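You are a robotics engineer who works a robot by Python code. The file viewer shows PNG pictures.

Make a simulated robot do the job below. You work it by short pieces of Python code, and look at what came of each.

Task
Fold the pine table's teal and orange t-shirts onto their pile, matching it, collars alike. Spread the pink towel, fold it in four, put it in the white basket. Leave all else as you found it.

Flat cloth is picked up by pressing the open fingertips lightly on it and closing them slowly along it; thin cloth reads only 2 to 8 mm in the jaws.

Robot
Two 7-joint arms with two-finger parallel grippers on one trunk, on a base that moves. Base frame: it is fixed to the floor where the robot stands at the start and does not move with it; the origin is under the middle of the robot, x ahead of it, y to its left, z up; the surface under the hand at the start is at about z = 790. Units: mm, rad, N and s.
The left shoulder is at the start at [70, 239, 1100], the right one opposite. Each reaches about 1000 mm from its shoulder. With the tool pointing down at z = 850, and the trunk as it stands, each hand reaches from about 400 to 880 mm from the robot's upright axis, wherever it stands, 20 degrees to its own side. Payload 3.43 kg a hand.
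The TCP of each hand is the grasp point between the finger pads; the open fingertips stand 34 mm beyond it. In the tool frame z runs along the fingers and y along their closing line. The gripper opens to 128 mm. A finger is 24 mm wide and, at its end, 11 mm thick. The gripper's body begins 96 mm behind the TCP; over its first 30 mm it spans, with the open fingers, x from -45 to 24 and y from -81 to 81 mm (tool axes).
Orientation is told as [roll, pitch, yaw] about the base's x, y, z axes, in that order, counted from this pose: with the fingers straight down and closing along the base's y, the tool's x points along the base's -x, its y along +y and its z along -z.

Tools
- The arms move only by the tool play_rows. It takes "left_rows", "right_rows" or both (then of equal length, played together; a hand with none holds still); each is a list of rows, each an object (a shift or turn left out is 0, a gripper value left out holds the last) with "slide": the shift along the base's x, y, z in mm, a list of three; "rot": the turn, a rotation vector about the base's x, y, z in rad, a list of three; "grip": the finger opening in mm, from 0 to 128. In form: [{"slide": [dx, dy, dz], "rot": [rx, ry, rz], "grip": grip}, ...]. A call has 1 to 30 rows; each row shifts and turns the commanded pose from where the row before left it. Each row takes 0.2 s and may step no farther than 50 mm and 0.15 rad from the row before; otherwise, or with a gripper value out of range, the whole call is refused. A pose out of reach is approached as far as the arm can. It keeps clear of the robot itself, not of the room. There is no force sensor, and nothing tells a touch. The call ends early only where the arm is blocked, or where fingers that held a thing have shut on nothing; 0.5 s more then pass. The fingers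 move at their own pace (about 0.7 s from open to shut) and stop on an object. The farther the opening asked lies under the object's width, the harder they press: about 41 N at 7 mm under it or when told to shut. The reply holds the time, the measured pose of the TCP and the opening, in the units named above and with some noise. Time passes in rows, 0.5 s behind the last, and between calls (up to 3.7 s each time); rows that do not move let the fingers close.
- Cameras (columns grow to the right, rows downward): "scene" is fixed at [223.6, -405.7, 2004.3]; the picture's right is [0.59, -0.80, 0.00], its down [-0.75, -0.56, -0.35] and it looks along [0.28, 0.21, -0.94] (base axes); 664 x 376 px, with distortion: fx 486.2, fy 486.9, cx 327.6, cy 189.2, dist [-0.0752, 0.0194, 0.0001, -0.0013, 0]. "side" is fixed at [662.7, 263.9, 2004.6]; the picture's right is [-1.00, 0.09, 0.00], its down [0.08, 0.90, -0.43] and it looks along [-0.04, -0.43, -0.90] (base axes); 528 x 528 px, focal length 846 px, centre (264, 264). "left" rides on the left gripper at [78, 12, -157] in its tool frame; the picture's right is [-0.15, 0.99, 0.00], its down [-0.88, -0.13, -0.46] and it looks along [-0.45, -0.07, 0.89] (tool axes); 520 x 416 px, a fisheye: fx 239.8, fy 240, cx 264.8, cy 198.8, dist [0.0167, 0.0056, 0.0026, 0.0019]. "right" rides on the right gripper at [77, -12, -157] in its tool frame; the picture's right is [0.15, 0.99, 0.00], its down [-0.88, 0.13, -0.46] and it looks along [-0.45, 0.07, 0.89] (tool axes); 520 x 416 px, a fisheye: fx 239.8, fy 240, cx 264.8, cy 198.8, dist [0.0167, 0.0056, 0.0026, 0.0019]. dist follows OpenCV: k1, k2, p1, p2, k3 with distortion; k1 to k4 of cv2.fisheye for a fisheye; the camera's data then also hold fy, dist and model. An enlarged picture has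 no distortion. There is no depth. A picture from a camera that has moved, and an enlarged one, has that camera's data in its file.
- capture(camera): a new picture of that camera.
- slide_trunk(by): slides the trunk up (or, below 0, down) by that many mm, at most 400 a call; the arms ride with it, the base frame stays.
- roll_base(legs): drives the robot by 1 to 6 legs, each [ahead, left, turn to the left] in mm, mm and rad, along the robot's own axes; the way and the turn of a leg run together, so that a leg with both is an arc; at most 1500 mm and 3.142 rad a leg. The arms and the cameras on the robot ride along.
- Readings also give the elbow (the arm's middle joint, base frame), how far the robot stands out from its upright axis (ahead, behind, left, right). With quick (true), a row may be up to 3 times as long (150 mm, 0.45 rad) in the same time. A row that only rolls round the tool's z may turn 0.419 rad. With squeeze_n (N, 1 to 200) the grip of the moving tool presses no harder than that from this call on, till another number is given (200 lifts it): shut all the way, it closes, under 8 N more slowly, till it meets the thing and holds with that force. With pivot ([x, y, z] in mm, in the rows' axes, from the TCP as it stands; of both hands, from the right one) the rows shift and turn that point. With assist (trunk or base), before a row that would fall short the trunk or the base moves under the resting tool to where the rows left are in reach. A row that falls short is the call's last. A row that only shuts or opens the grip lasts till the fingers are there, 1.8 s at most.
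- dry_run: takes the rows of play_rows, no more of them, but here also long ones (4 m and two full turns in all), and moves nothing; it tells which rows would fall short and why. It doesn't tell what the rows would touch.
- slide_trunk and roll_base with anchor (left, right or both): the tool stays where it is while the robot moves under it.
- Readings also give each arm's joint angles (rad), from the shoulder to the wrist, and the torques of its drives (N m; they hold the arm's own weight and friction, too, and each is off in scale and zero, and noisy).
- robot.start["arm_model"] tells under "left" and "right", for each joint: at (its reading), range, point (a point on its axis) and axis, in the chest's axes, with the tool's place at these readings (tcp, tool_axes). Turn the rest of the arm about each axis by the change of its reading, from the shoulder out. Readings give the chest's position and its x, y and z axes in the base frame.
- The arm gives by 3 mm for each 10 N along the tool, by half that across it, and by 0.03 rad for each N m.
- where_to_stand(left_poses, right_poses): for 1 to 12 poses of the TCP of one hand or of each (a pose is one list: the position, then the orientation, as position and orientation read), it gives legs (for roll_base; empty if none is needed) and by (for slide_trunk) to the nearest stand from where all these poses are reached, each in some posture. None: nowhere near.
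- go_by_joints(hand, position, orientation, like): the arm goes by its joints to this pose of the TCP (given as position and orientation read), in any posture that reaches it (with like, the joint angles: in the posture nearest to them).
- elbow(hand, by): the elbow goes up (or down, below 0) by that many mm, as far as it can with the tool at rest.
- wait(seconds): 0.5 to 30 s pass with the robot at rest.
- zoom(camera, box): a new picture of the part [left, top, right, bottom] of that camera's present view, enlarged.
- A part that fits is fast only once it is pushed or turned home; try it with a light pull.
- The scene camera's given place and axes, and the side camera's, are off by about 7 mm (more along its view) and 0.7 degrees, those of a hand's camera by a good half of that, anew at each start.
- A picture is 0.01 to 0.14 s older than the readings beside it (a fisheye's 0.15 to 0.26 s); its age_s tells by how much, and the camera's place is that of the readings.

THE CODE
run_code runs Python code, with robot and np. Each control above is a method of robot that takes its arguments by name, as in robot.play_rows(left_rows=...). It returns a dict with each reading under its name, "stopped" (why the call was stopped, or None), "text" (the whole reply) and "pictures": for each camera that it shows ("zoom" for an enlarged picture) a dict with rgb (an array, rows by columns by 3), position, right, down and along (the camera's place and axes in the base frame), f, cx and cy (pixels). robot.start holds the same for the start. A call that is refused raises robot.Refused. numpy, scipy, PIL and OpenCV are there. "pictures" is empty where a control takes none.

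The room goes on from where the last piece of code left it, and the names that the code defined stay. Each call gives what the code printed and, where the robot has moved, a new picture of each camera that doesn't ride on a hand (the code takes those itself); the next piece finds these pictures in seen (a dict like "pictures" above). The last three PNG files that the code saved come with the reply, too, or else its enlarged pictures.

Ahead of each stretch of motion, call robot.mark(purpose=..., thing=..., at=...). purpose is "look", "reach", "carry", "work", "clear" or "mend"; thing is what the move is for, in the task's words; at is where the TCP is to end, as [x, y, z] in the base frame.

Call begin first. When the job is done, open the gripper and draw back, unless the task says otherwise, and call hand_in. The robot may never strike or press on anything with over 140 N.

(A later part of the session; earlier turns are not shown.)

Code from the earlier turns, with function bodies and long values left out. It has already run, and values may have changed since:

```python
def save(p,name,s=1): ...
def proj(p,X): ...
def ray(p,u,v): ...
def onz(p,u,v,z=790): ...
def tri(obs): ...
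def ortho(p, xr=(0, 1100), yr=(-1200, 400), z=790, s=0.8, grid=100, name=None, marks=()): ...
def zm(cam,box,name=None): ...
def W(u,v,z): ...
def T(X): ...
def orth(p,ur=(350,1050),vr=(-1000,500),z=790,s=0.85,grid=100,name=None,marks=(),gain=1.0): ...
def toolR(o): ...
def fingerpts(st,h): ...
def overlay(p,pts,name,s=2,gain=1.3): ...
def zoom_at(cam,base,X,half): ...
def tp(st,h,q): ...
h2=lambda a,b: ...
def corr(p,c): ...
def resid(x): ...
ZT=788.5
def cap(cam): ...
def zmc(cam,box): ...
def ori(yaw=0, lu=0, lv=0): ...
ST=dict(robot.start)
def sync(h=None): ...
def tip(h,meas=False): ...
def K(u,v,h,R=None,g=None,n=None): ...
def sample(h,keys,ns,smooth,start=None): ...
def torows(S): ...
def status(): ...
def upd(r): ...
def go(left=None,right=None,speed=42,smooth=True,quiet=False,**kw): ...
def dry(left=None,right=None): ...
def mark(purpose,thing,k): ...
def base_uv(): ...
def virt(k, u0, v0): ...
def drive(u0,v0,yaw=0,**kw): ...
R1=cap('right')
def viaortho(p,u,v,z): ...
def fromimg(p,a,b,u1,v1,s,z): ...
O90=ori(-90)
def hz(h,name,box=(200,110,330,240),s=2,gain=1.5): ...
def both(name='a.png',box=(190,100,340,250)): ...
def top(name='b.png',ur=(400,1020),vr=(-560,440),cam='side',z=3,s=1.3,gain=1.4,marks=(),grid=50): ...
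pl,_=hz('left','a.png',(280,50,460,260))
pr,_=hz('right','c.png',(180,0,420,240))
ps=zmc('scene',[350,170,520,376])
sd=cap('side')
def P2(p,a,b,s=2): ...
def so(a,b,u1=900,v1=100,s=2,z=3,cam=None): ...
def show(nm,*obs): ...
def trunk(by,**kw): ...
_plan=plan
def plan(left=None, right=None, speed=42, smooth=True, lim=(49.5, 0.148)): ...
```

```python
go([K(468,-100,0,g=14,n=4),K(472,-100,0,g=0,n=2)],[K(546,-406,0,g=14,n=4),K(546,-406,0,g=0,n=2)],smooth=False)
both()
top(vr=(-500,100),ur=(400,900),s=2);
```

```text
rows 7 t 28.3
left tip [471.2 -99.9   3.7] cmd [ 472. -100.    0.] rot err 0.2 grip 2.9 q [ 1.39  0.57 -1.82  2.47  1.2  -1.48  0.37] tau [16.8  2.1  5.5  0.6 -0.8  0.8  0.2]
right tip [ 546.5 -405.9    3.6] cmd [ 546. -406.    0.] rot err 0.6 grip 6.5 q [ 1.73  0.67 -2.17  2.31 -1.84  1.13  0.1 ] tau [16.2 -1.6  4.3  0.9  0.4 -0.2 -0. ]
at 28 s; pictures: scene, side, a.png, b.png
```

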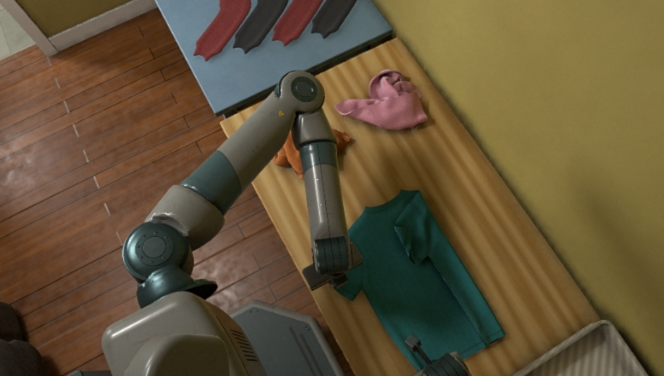

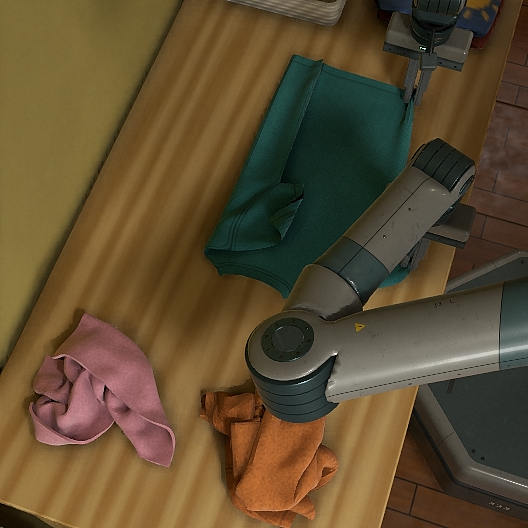

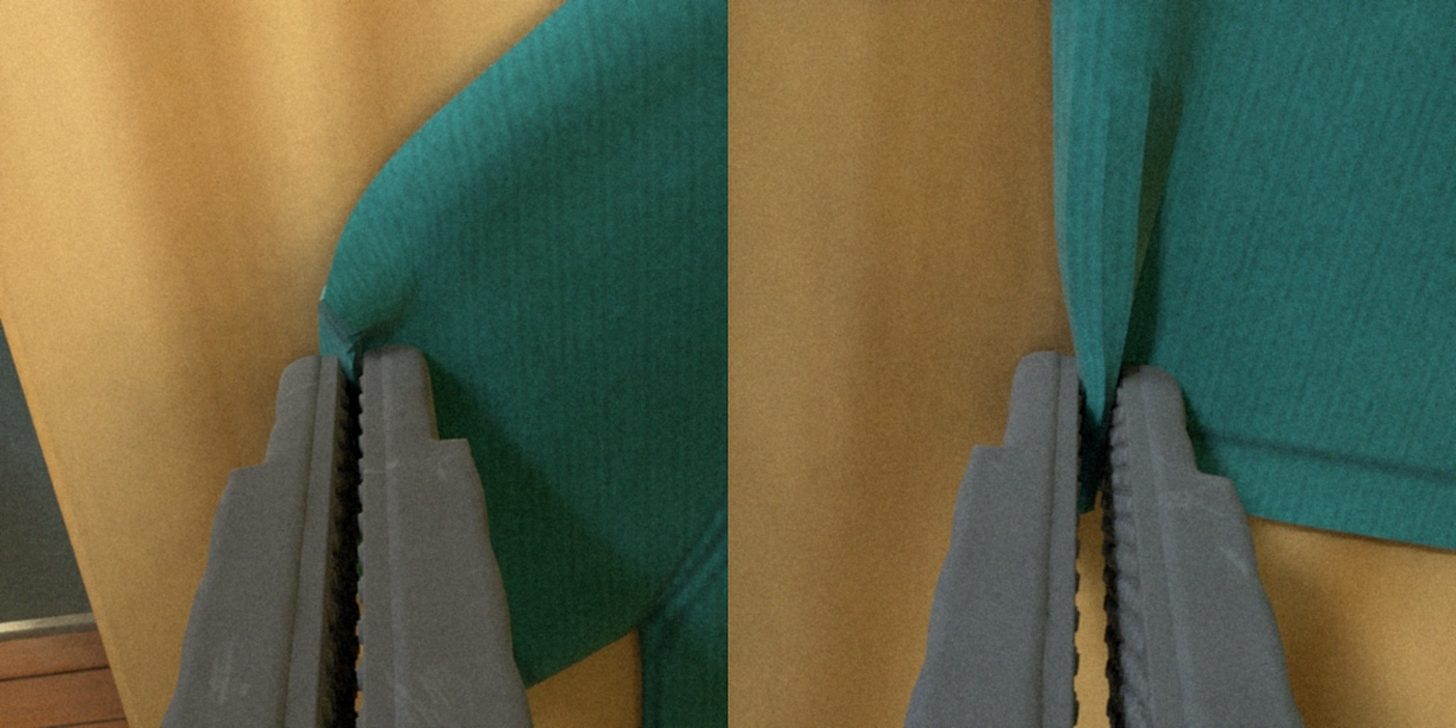

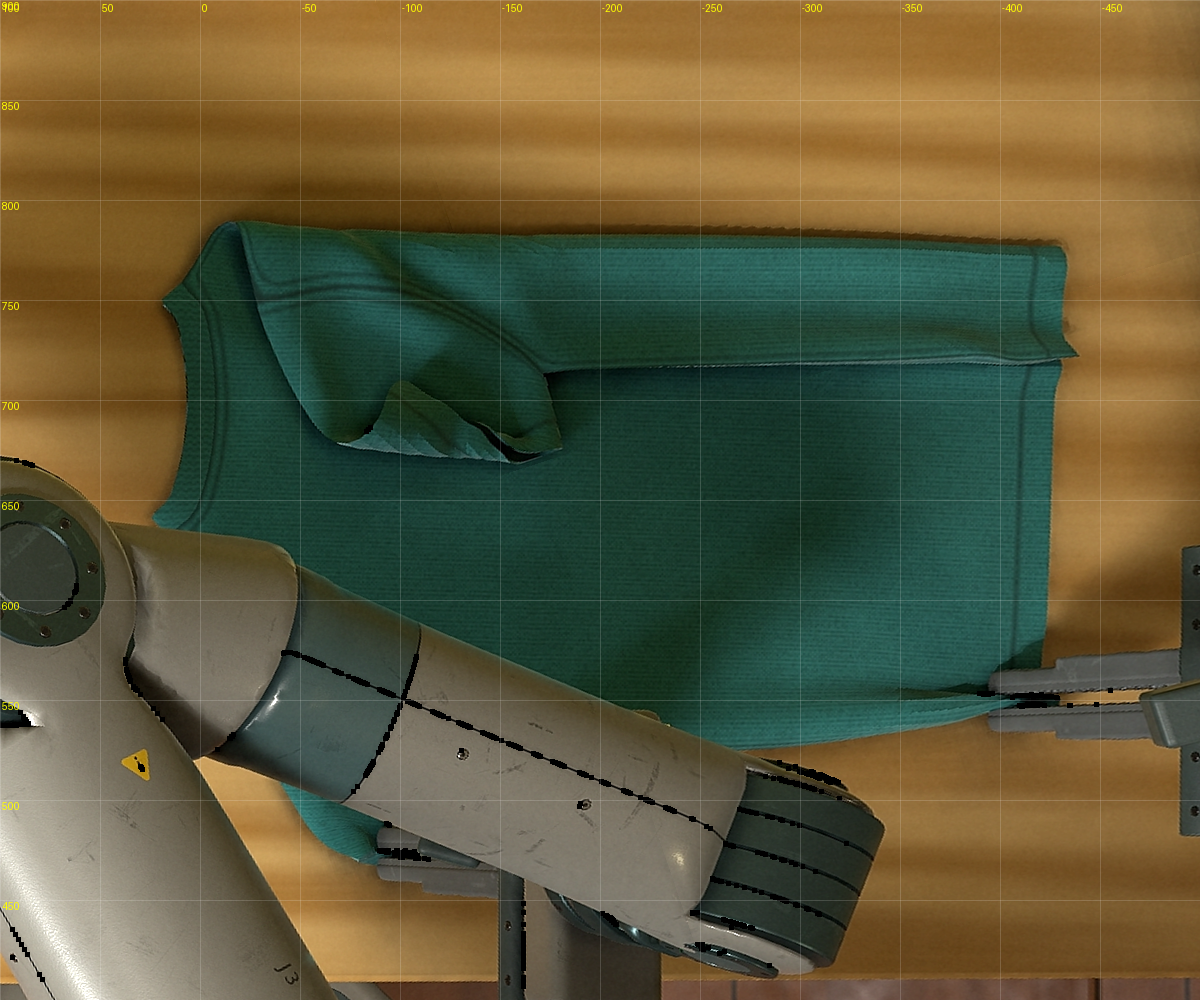

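```python
mark('work','teal t-shirt',(730,-100,30))
go([K(492,-100,60,ori(-90,6),n=3),K(598,-101,120,ori(-90,23),n=4),K(692,-103,80,ori(-90,38),n=3),K(728,-104,30,ori(-90,45),n=3)],
   [K(553,-406,30,ori(-90,6)),K(592,-406,53,ori(-90,23)),K(628,-407,42,ori(-90,38)),K(641,-408,24,ori(-90,45))])
both(box=(160,70,370,280))
top(vr=(-500,100),ur=(500,900),s=2);
top('c.png',vr=(-500,100),ur=(500,900),s=2,cam='scene');
```

```text
rows 13 t 32.3
left tip [ 727.1 -104.1   30.5] cmd [ 728. -104.   30.] rot err 0.2 grip 2.9 q [ 1.4   0.09 -1.78  0.58  2.04 -1.99 -1.04] tau [30.7  1.1  4.8 -1.9 -0.1 -0.1  0.4]
right tip [ 640.9 -408.4   24.8] cmd [ 641. -408.   24.] rot err 0.2 grip 2.9 q [ 1.55  0.4  -2.05  1.23 -0.89  1.69 -0.87] tau [26.4  0.7  6.6 -2.2  0.6  0.6 -0.1]
at 32 s; pictures: scene, side, a.png, b.png, c.png
```

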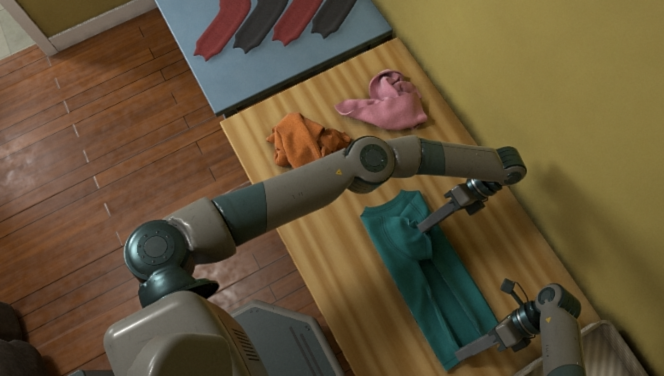

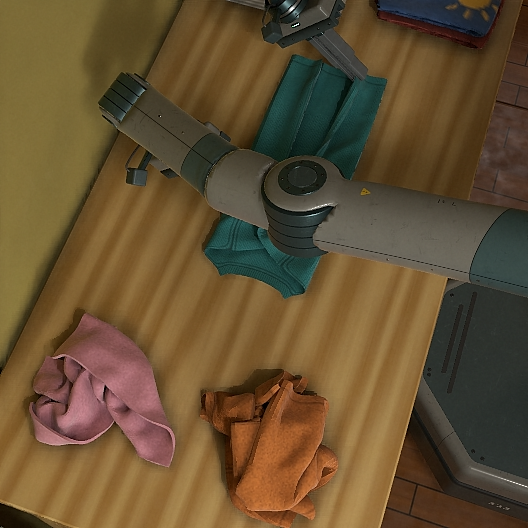

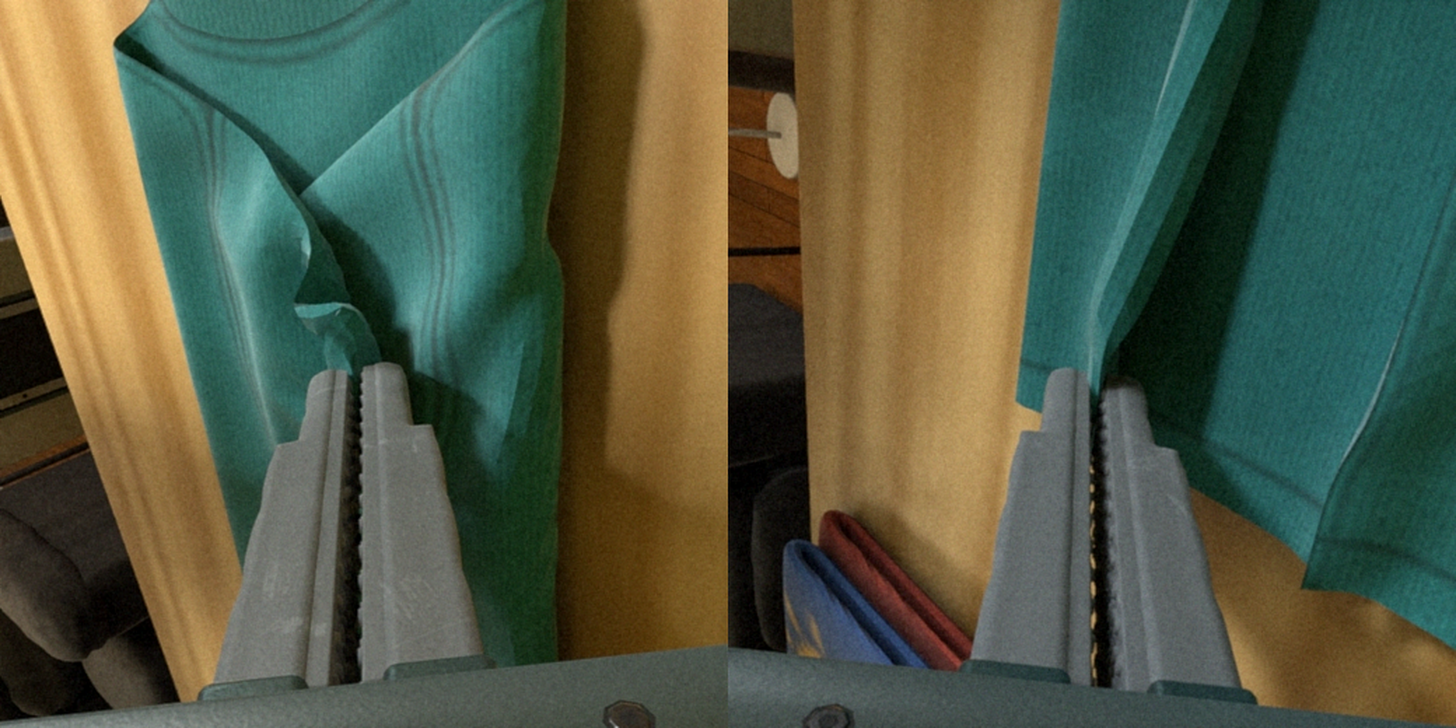

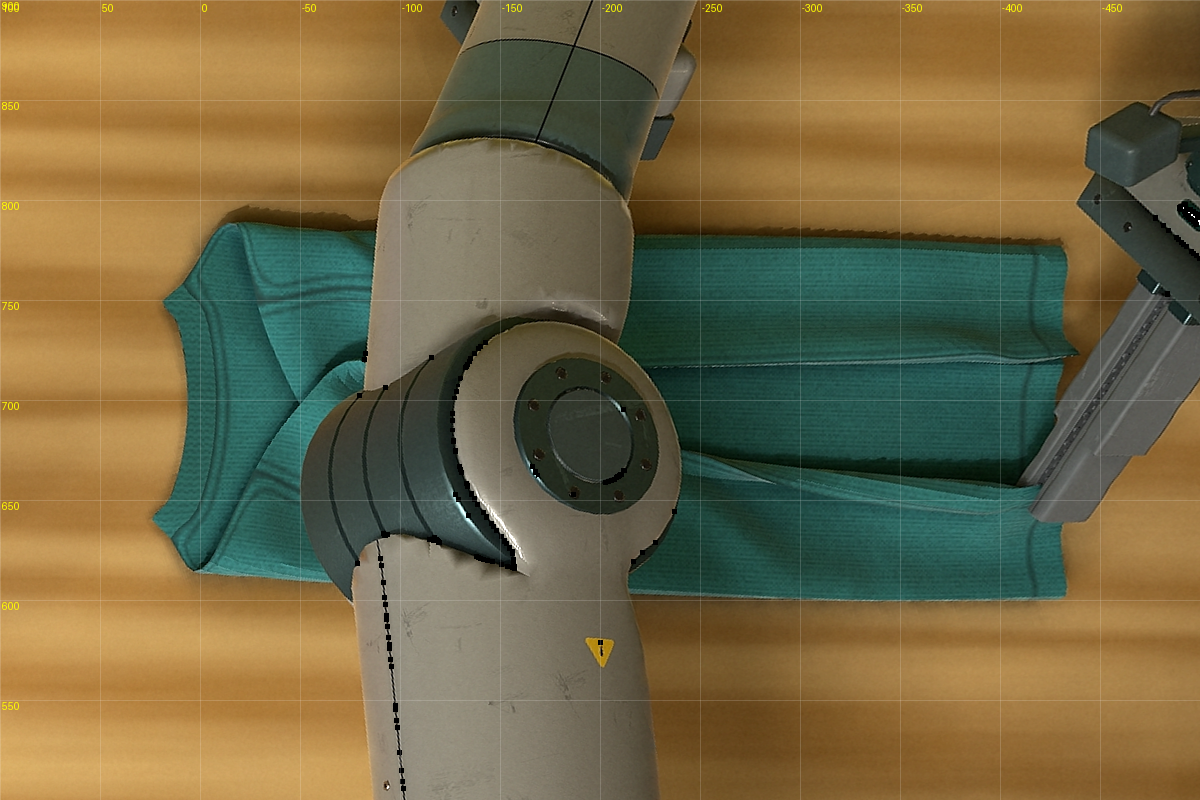

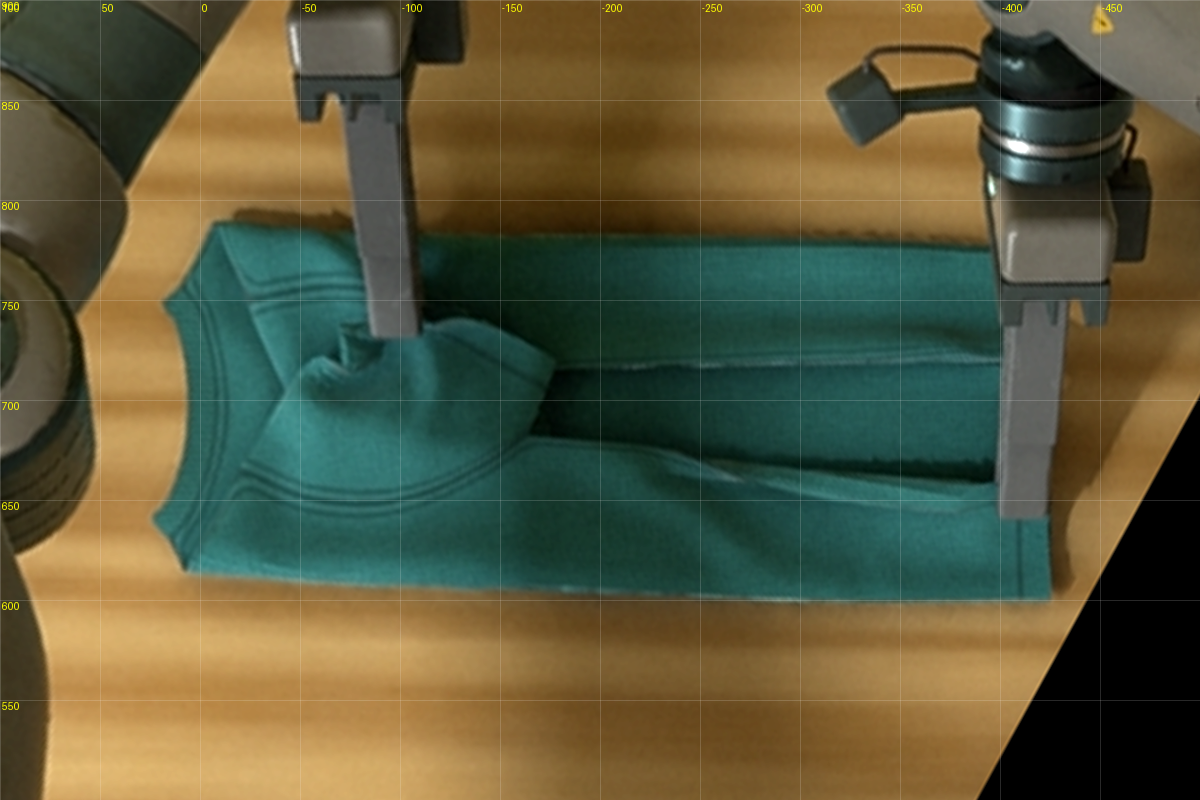

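```python
mark('clear','teal t-shirt',(785,-100,60))
go([K(728,-104,31,g=20,n=2),K(745,-102,27,ori(-90,15),26,n=4),K(772,-98,24,O90,26,n=3),K(788,-96,60,n=2)],
   [K(641,-408,25,g=20,n=2),K(656,-408,22,ori(-90,15),26,n=4),K(686,-408,18,O90,26,n=3),K(698,-408,60,n=2)])
save(cap('left'),'a.png',2)
top(vr=(-500,100),ur=(500,900),s=2);
top('c.png',vr=(-500,100),ur=(500,900),s=2,cam='scene');
```

```text
rows 11 t 36.1
left tip [786.8 -96.4  61.2] cmd [788. -96.  60.] rot err 0.2 grip 25.9 q [ 1.62  0.44 -1.8   1.5   1.63 -1.36 -0.52] tau [26.6  0.1  9.2 -1.8 -0.6  0.6  0.3]
right tip [ 697.7 -408.7   61.2] cmd [ 698. -408.   60.] rot err 0.3 grip 25.9 q [ 1.83  0.6  -2.1   1.87 -1.47  1.15 -0.39] tau [22.5 -2.   7.7 -2.   0.  -0.   0. ]
at 36 s; pictures: scene, side, a.png, b.png, c.png
```

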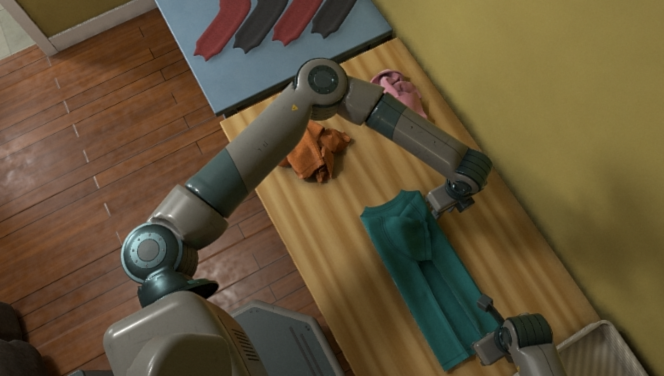

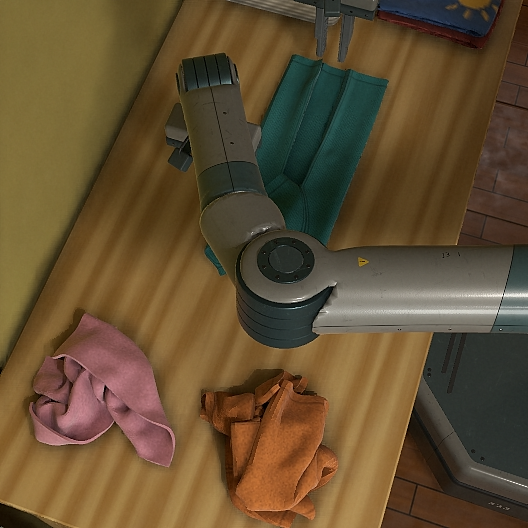

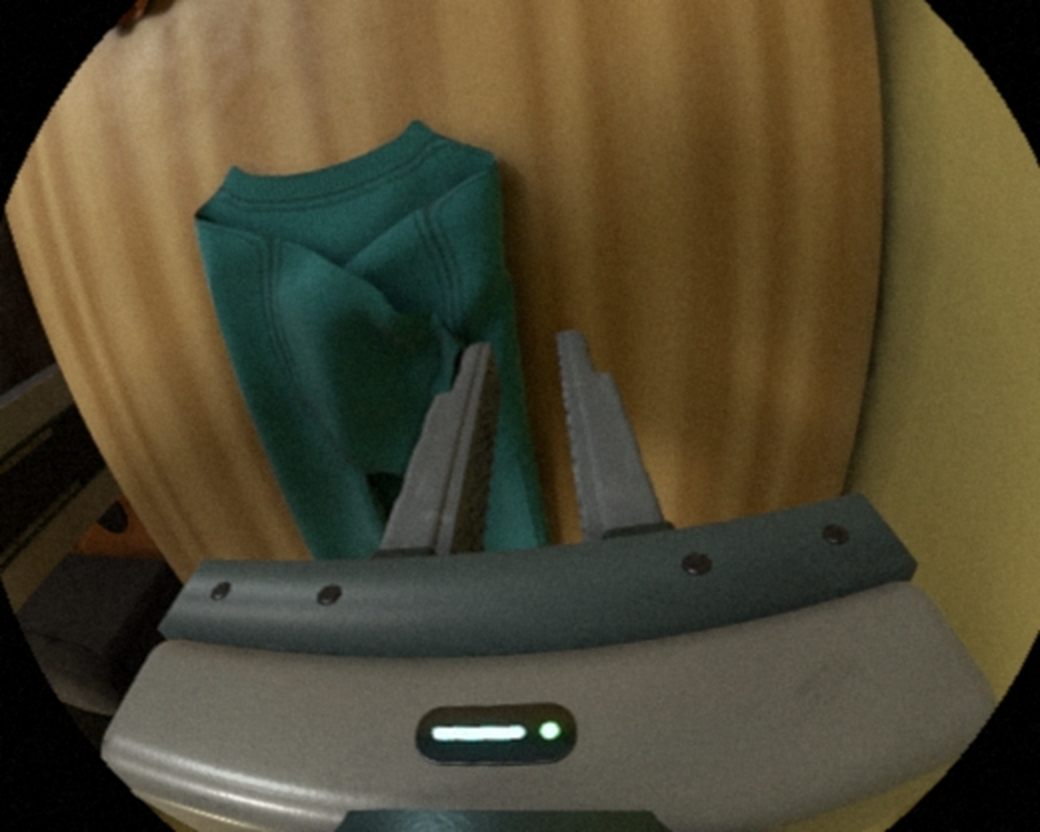

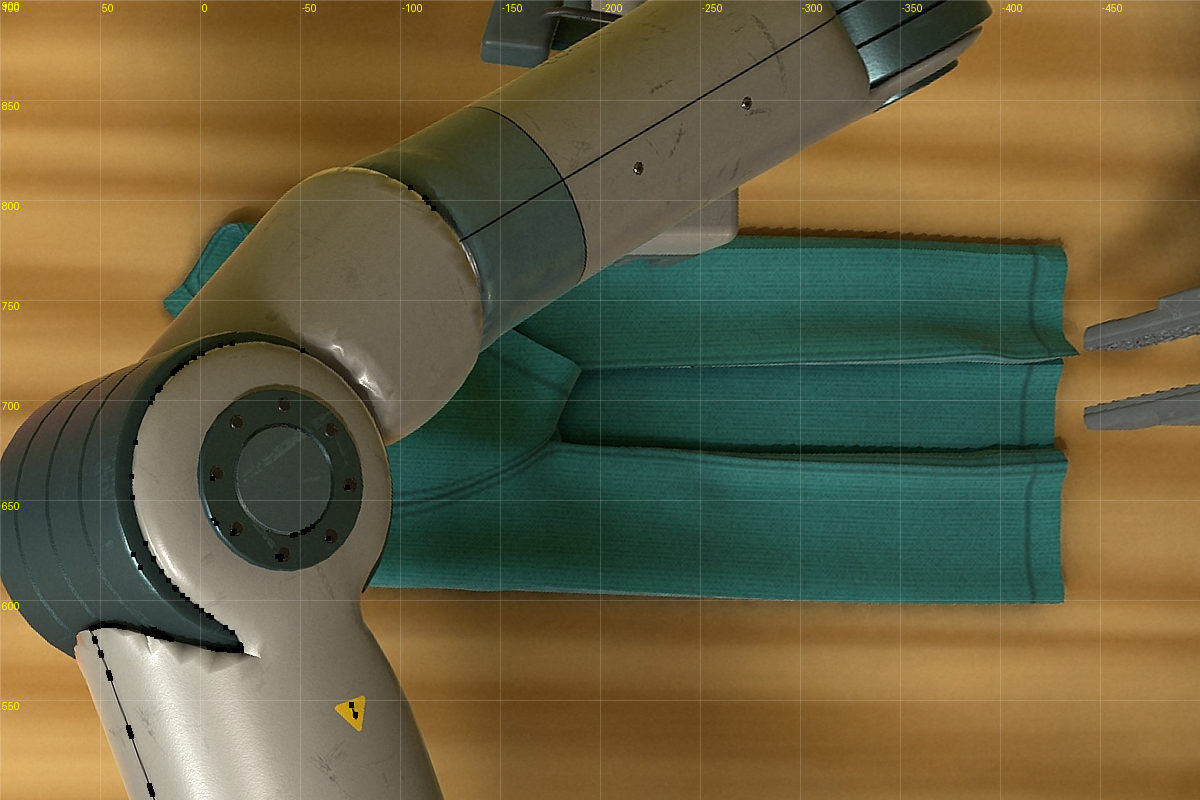

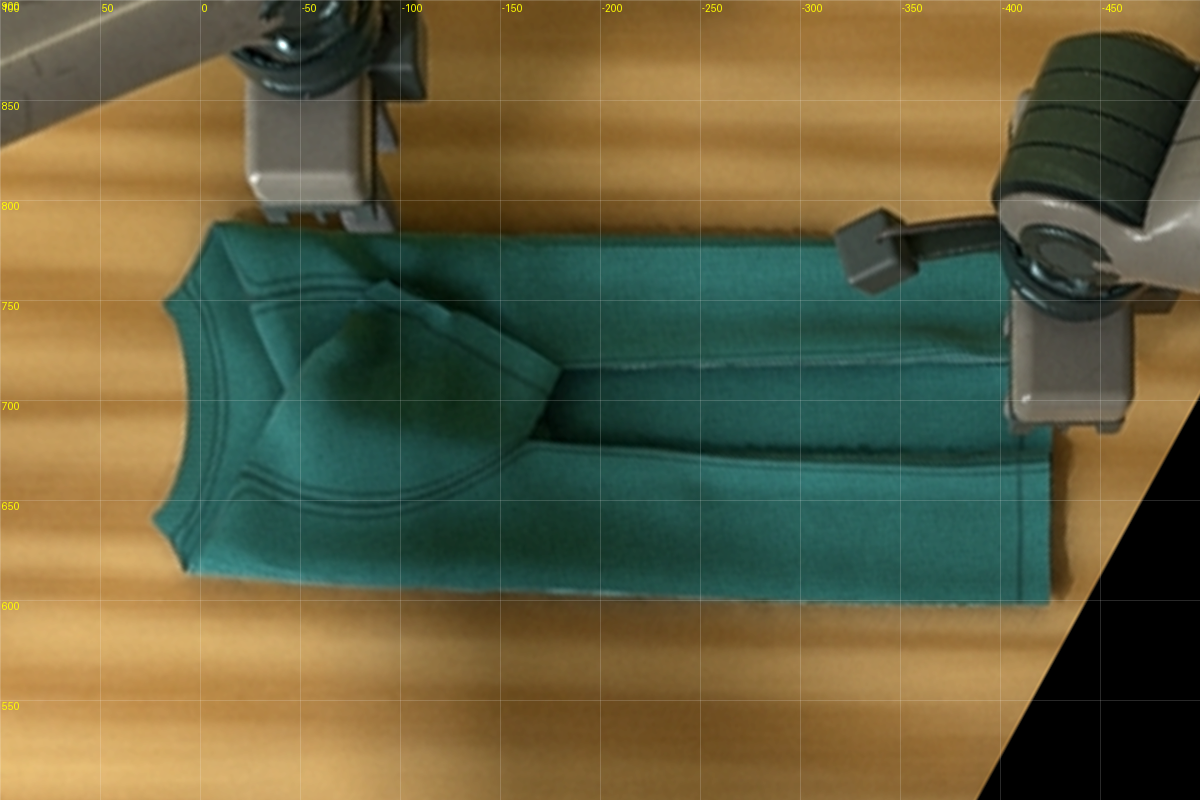

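```python
def chk(Lk,Rk,u0,v0,dz=0):
    f=lambda ks:[virt(dict(k,p=k['p']+[0,0,dz]),u0,v0) for k in ks]
    return dry(f(Lk) if Lk else None,f(Rk) if Rk else None)
Lk=[K(780,-50,80,ori(-135,5)),K(773,-11,0,ori(-180,10)),K(767,-210,130,ori(-180,10,-20)),K(761,-400,35,ori(-180,10,-40)),K(761,-440,40,ori(-180,10,0)),K(761,-405,0,ori(-165,10,-12)),K(761,-405,280,ori(-165,10,-12)),K(660,-480,300,ori(-120,10,8)),K(470,-567,290,ori(-75,12,10)),K(645,-567,45,ori(-75,12,10))]
Rk=[K(600,-200,80,ori(-45,-5)),K(627,0,0,ori(0,-10)),K(621,-210,130,ori(0,-10,-20)),K(615,-400,35,ori(0,-10,-40)),K(615,-440,40,ori(0,-10,0)),K(615,-405,0,ori(-15,-10,-12)),K(615,-405,280,ori(-15,-10,-12)),K(557,-583,300,ori(20,0,-14)),K(470,-713,290,ori(55,12,-10)),K(645,-713,45,ori(55,12,-10))]
for u0,v0 in ((118,-222),(118,-340),(140,-380)):
    print(u0,v0);chk(Lk,Rk,u0,v0)
```

```text
118 -222
left hand would fall short: row 4, 5, 6, 7, 8, 9, 10 (row 4: joint 2 at its end (1 is at the shoulder); short by 129.0 mm and 0.209 rad; no clear posture reaches the last pose from here; it does with the base 71.0 mm ahead and -71.0 to the left and the trunk moved by -300.0; it does with the tool turned by [-0.401, -0.297, 0.14] rad about the base axes; with assist the robot looks for a place from which the rows are in reach)
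right hand would fall short: row 9, 10 (row 9: joint 6, 7 at its end (1 is at the shoulder); short by 68.0 mm and 0.279 rad; another posture of the arm reaches the last pose; with assist the robot looks for a place from which the rows are in reach)
118 -340
left hand would fall short: row 4, 5 (row 4: joint 2, 6 at its end (1 is at the shoulder); short by 34.0 mm and 0.052 rad; the last pose is in reach with the trunk moved by -400.0 mm; with assist the robot looks for a place from which the rows are in reach)
right hand would fall short: row 2, 10 (row 2: joint 2 at its end (1 is at the shoulder); short by 47.0 mm and 0.175 rad; another posture of the arm reaches the last pose; with assist the robot looks for a place from which the rows are in reach)
140 -380
right hand would fall short: row 2, 3, 10 (row 2: joint 2 at its end (1 is at the shoulder); short by 89.0 mm and 0.314 rad; another posture of the arm reaches the last pose; with assist the robot looks for a place from which the rows are in reach)
at 36 s; pictures: scene, side
```

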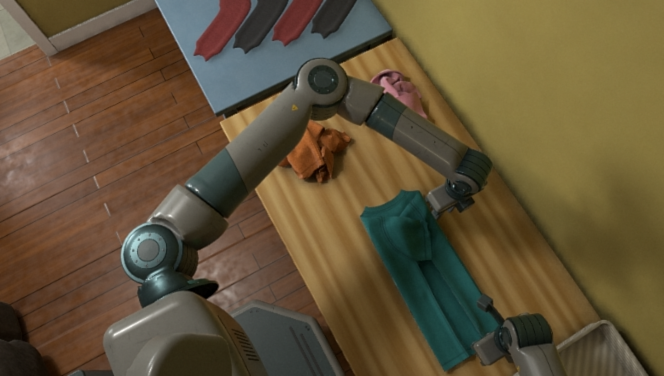

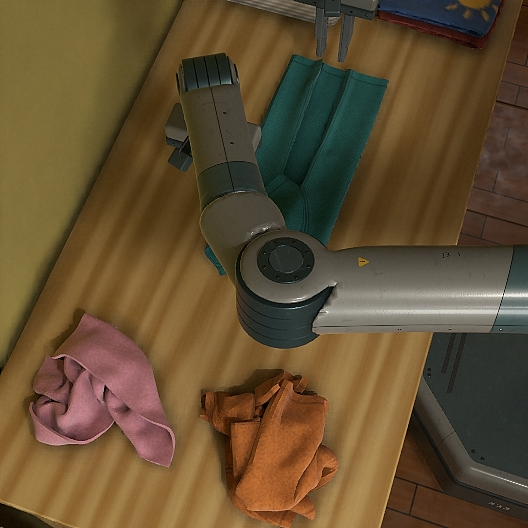

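```python
orth(R1,ur=(-600,1200),vr=(-2600,200),z=0,s=0.45,grid=200,name='a.png',gain=1.8)
save(cap('right'),'b.png',2)
Lk=[K(780,-50,80,ori(-135,5)),K(773,-11,0,ori(-180,10)),K(770,-70,100,ori(-180,10,-15))]
Rk=[K(600,-200,80,ori(-45,-5)),K(627,0,0,ori(0,-10)),K(624,-62,100,ori(0,-10,-15))]
dry(Lk,Rk)
Lk=[K(780,-330,100,ori(-135,5)),K(767,-310,100,ori(-180,10,-15)),K(761,-400,35,ori(-180,10,-40)),K(761,-440,40,ori(-180,10,0)),K(761,-405,0,ori(-165,10,-12)),K(761,-405,280,ori(-165,10,-12)),K(660,-480,300,ori(-120,10,8)),K(470,-567,290,ori(-75,12,10)),K(645,-567,45,ori(-75,12,10))]
Rk=[K(600,-500,80,ori(-45,-5)),K(621,-310,100,ori(0,-10,-15)),K(615,-400,35,ori(0,-10,-40)),K(615,-440,40,ori(0,-10,0)),K(615,-405,0,ori(-25,-10,-12)),K(615,-405,280,ori(-25,-10,-12)),K(557,-583,300,ori(10,0,-14)),K(470,-713,290,ori(45,12,-10)),K(645,-713,45,ori(45,12,-10))]
for u0,v0 in ((118,-420),(118,-470),(118,-520)):
    print(u0,v0);chk(Lk,Rk,u0,v0)
```

```text
every row is in reach
118 -420
right hand would fall short: row 9 (row 9: joint 7 at its end (1 is at the shoulder); short by 39.0 mm and 0.0 rad; another posture of the arm reaches the last pose; with assist the robot looks for a place from which the rows are in reach)
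118 -470
every row is in reach
118 -520
every row is in reach
at 36 s; pictures: scene, side, a.png, b.png
```

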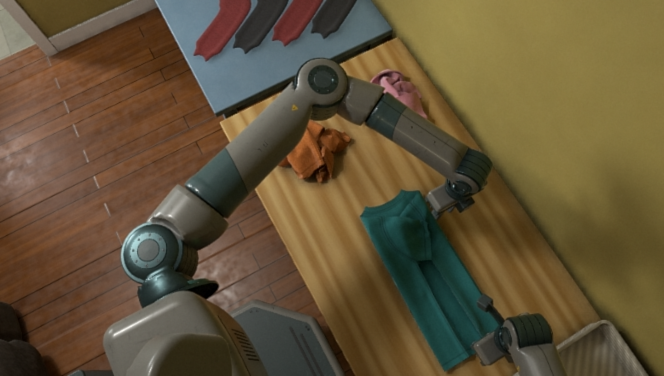

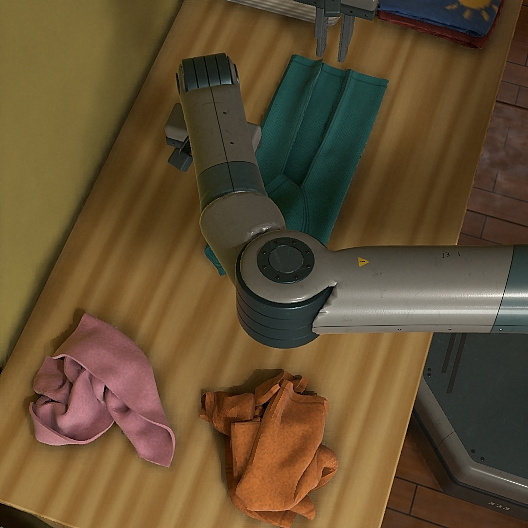

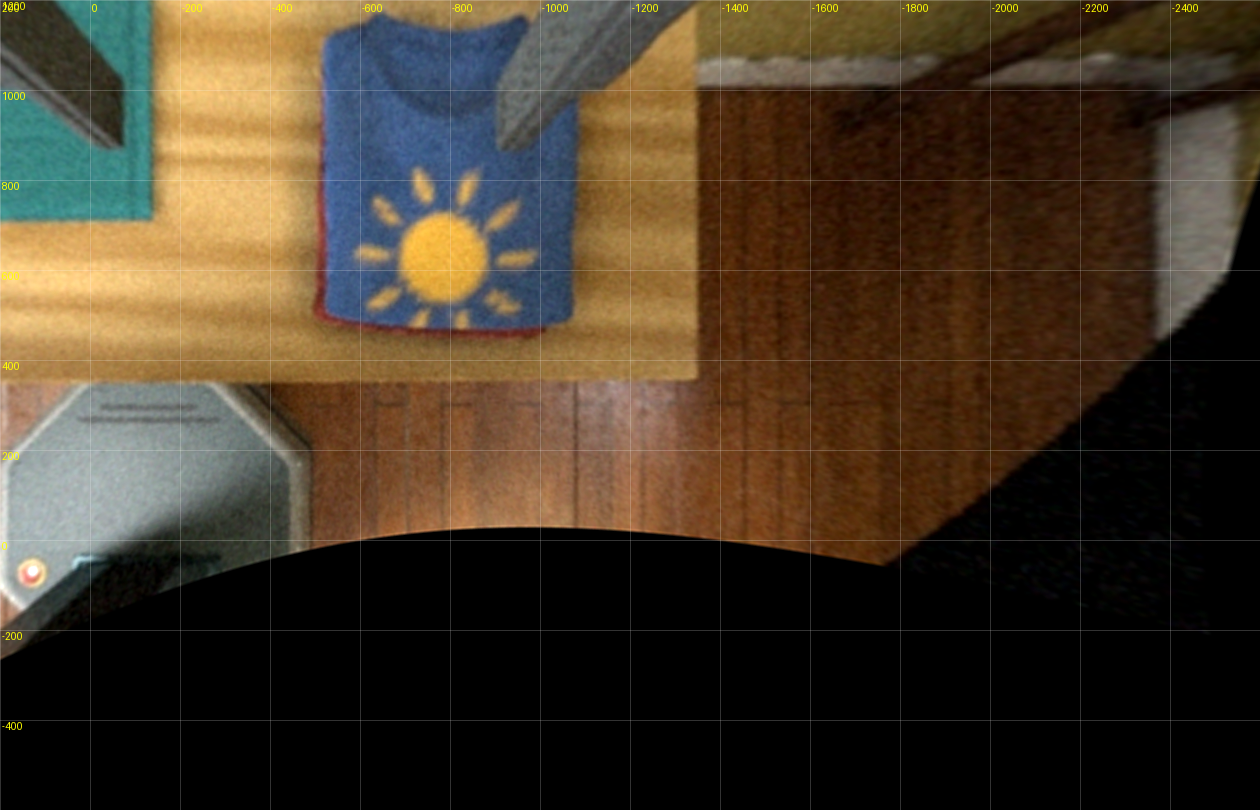

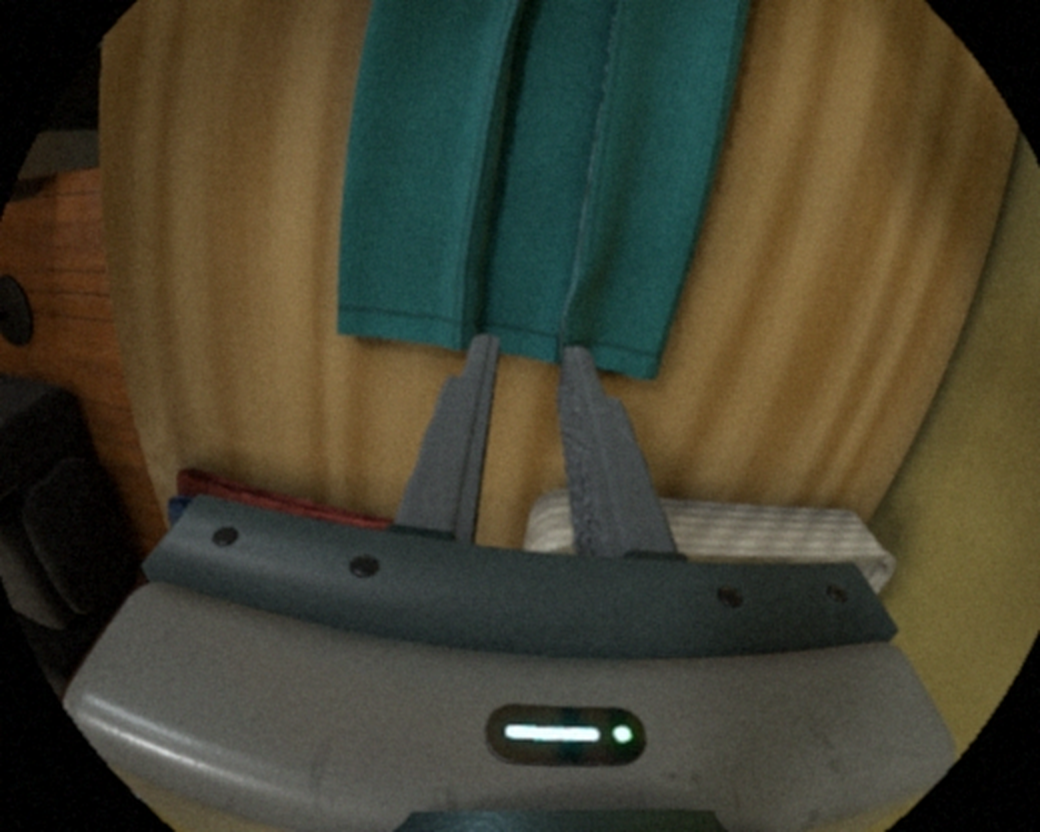

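```python
OL=ori(-180,8,5);OR=ori(0,-8,5)
Lk=[K(785,-35,65,ori(-150,6,3),36),K(771,-10,22,OL,38,n=4)]
Rk=[K(640,-70,70,ori(-25,-6,3),36),K(629,1,22,OR,38,n=4)]
d=dry(Lk+[K(771,-10,0)],Rk+[K(629,1,0)])
if d['text'].startswith('every'):
    mark('reach','teal t-shirt',(771,-10,2))
    go(Lk,Rk)
    both(box=(160,70,370,280))
    print(ST['left_elbow'],ST['right_elbow'])
    top(vr=(-300,100),ur=(550,850),s=3);
```

```text
every row is in reach
rows 15 t 40.1
left tip [770.1  -8.9  22.7] cmd [771. -10.  22.] rot err 0.3 grip 37.8 q [ 1.5   0.61 -1.73  1.44  1.7  -1.4  -2.33] tau [27.   0.2  9.  -1.3 -0.4  0.6  0.3]
right tip [628.9   1.8  23.4] cmd [629.   1.  22.] rot err 0.2 grip 38.2 q [ 1.67 -0.34 -1.97  1.38 -1.52  1.27 -1.44] tau [21.8  2.5  7.3 -2.4 -0.2  0.   0. ]
[606.0, -14.0, 1150.0] [410.0, -503.0, 1207.0]
at 40 s; pictures: scene, side, a.png, b.png
```

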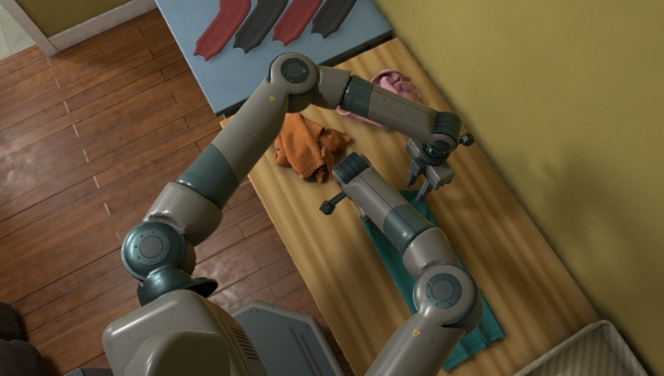

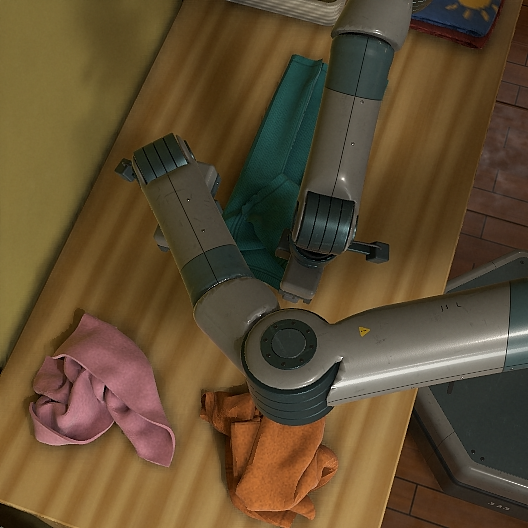

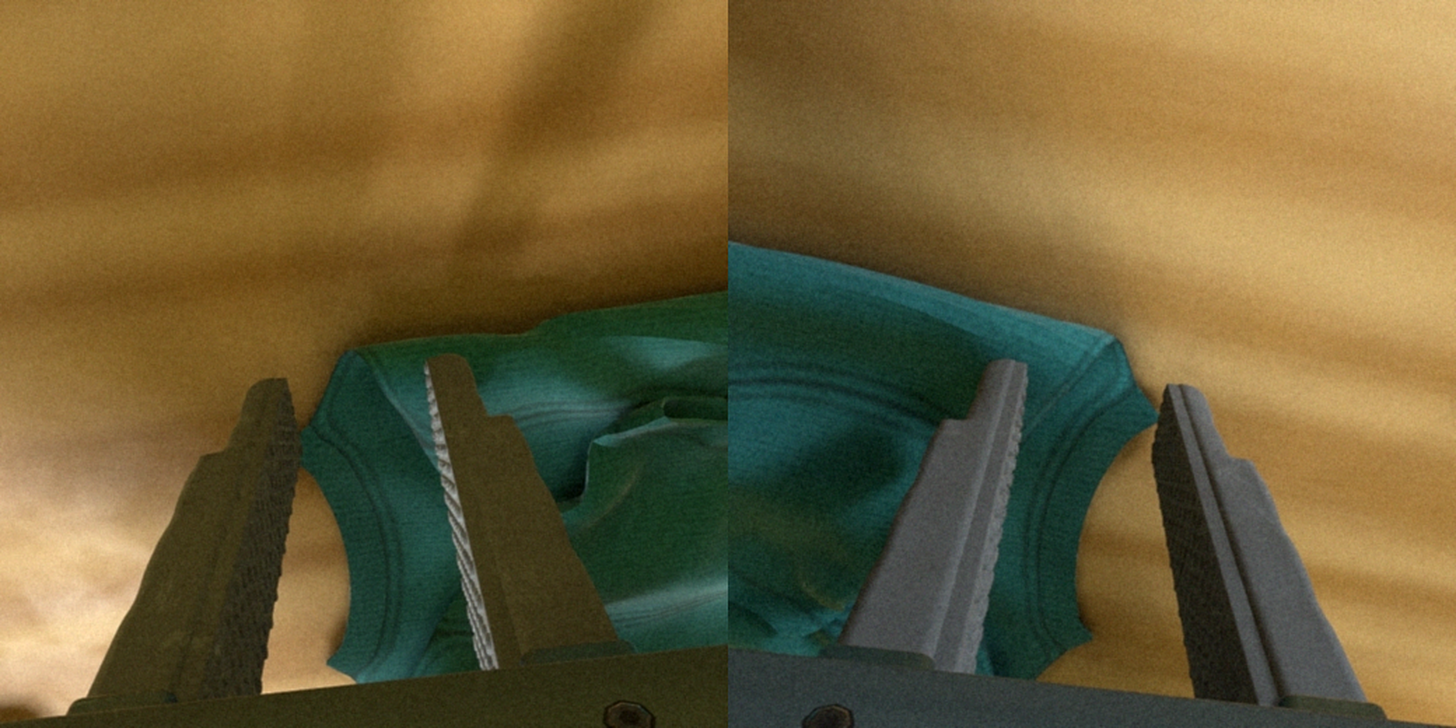

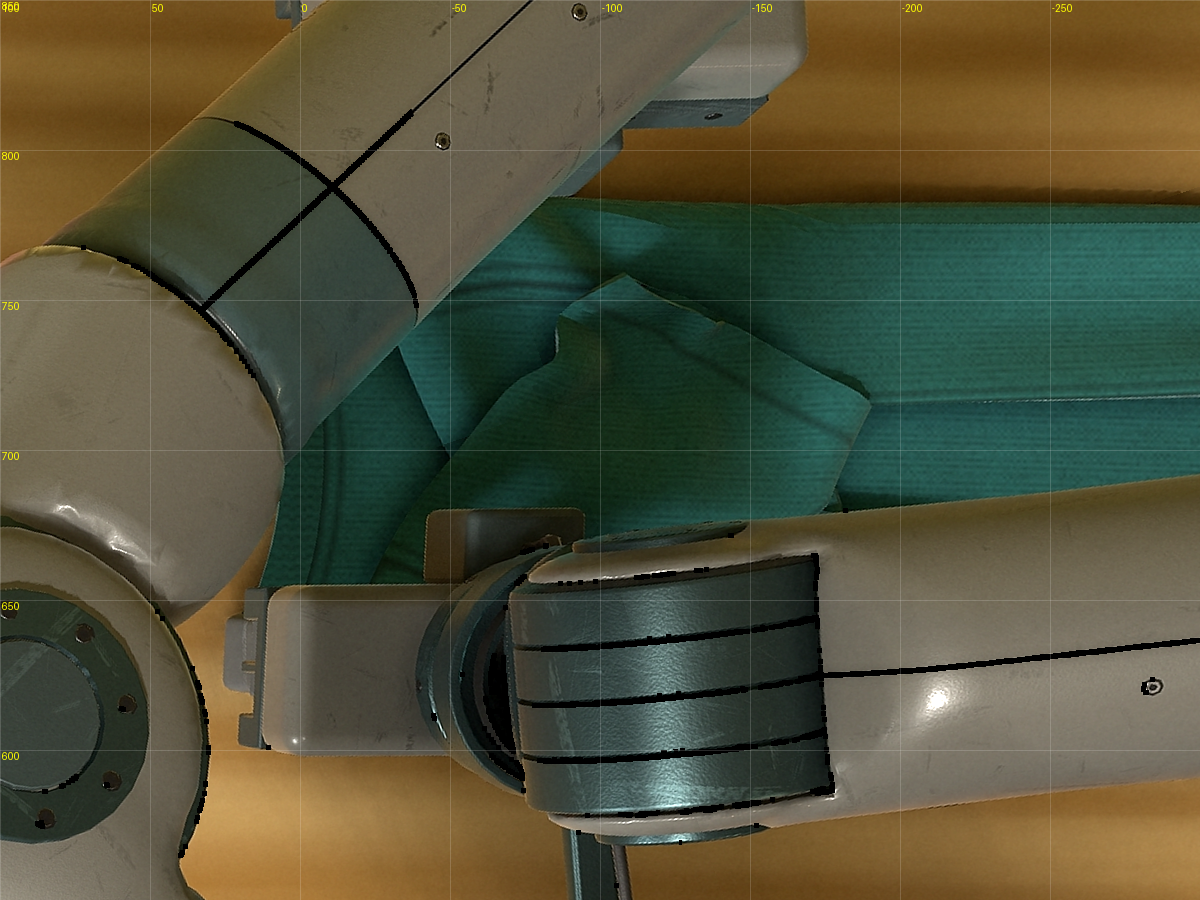

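```python
mark('reach','teal t-shirt',(771,-31,2))
go([K(771,-15,8,n=2),K(771,-15,2.5,n=2)],[K(629,-3,8,n=2),K(629,-3,2.5,n=2)])
both('b.png')
go([K(771,-27,2.5,g=14,n=4),K(771,-32,2.5,g=0,n=2)],[K(629,-15,2.5,g=14,n=4),K(629,-20,2.5,g=0,n=2)],smooth=False)
both()
```

```text
rows 4 t 41.4
left tip [770.4 -15.2   5.5] cmd [771.  -15.    2.5] rot err 0.3 grip 37.8 q [ 1.47  0.59 -1.73  1.42  1.68 -1.38 -2.33] tau [23.2  1.9  7.4 -1.  -0.7  0.7  0.2]
right tip [628.8  -3.2   5.7] cmd [629.   -3.    2.5] rot err 0.2 grip 38.2 q [ 1.64 -0.34 -2.    1.38 -1.55  1.25 -1.43] tau [19.6  1.   6.  -2.7 -0.   0.  -0. ]
rows 7 t 43.6
left tip [770.7 -31.8   5.6] cmd [771.  -32.    2.5] rot err 0.4 grip 2.5 q [ 1.48  0.56 -1.74  1.42  1.69 -1.36 -2.31] tau [23.8  0.9  7.6 -0.7 -0.6  1.   0.2]
right tip [629.5 -20.2   6.2] cmd [629.  -20.    2.5] rot err 0.4 grip 3.2 q [ 1.66 -0.3  -2.01  1.44 -1.55  1.23 -1.41] tau [18.9  1.   5.  -1.5  0.4  0.1  0. ]
at 44 s; pictures: scene, side, b.png, a.png
```

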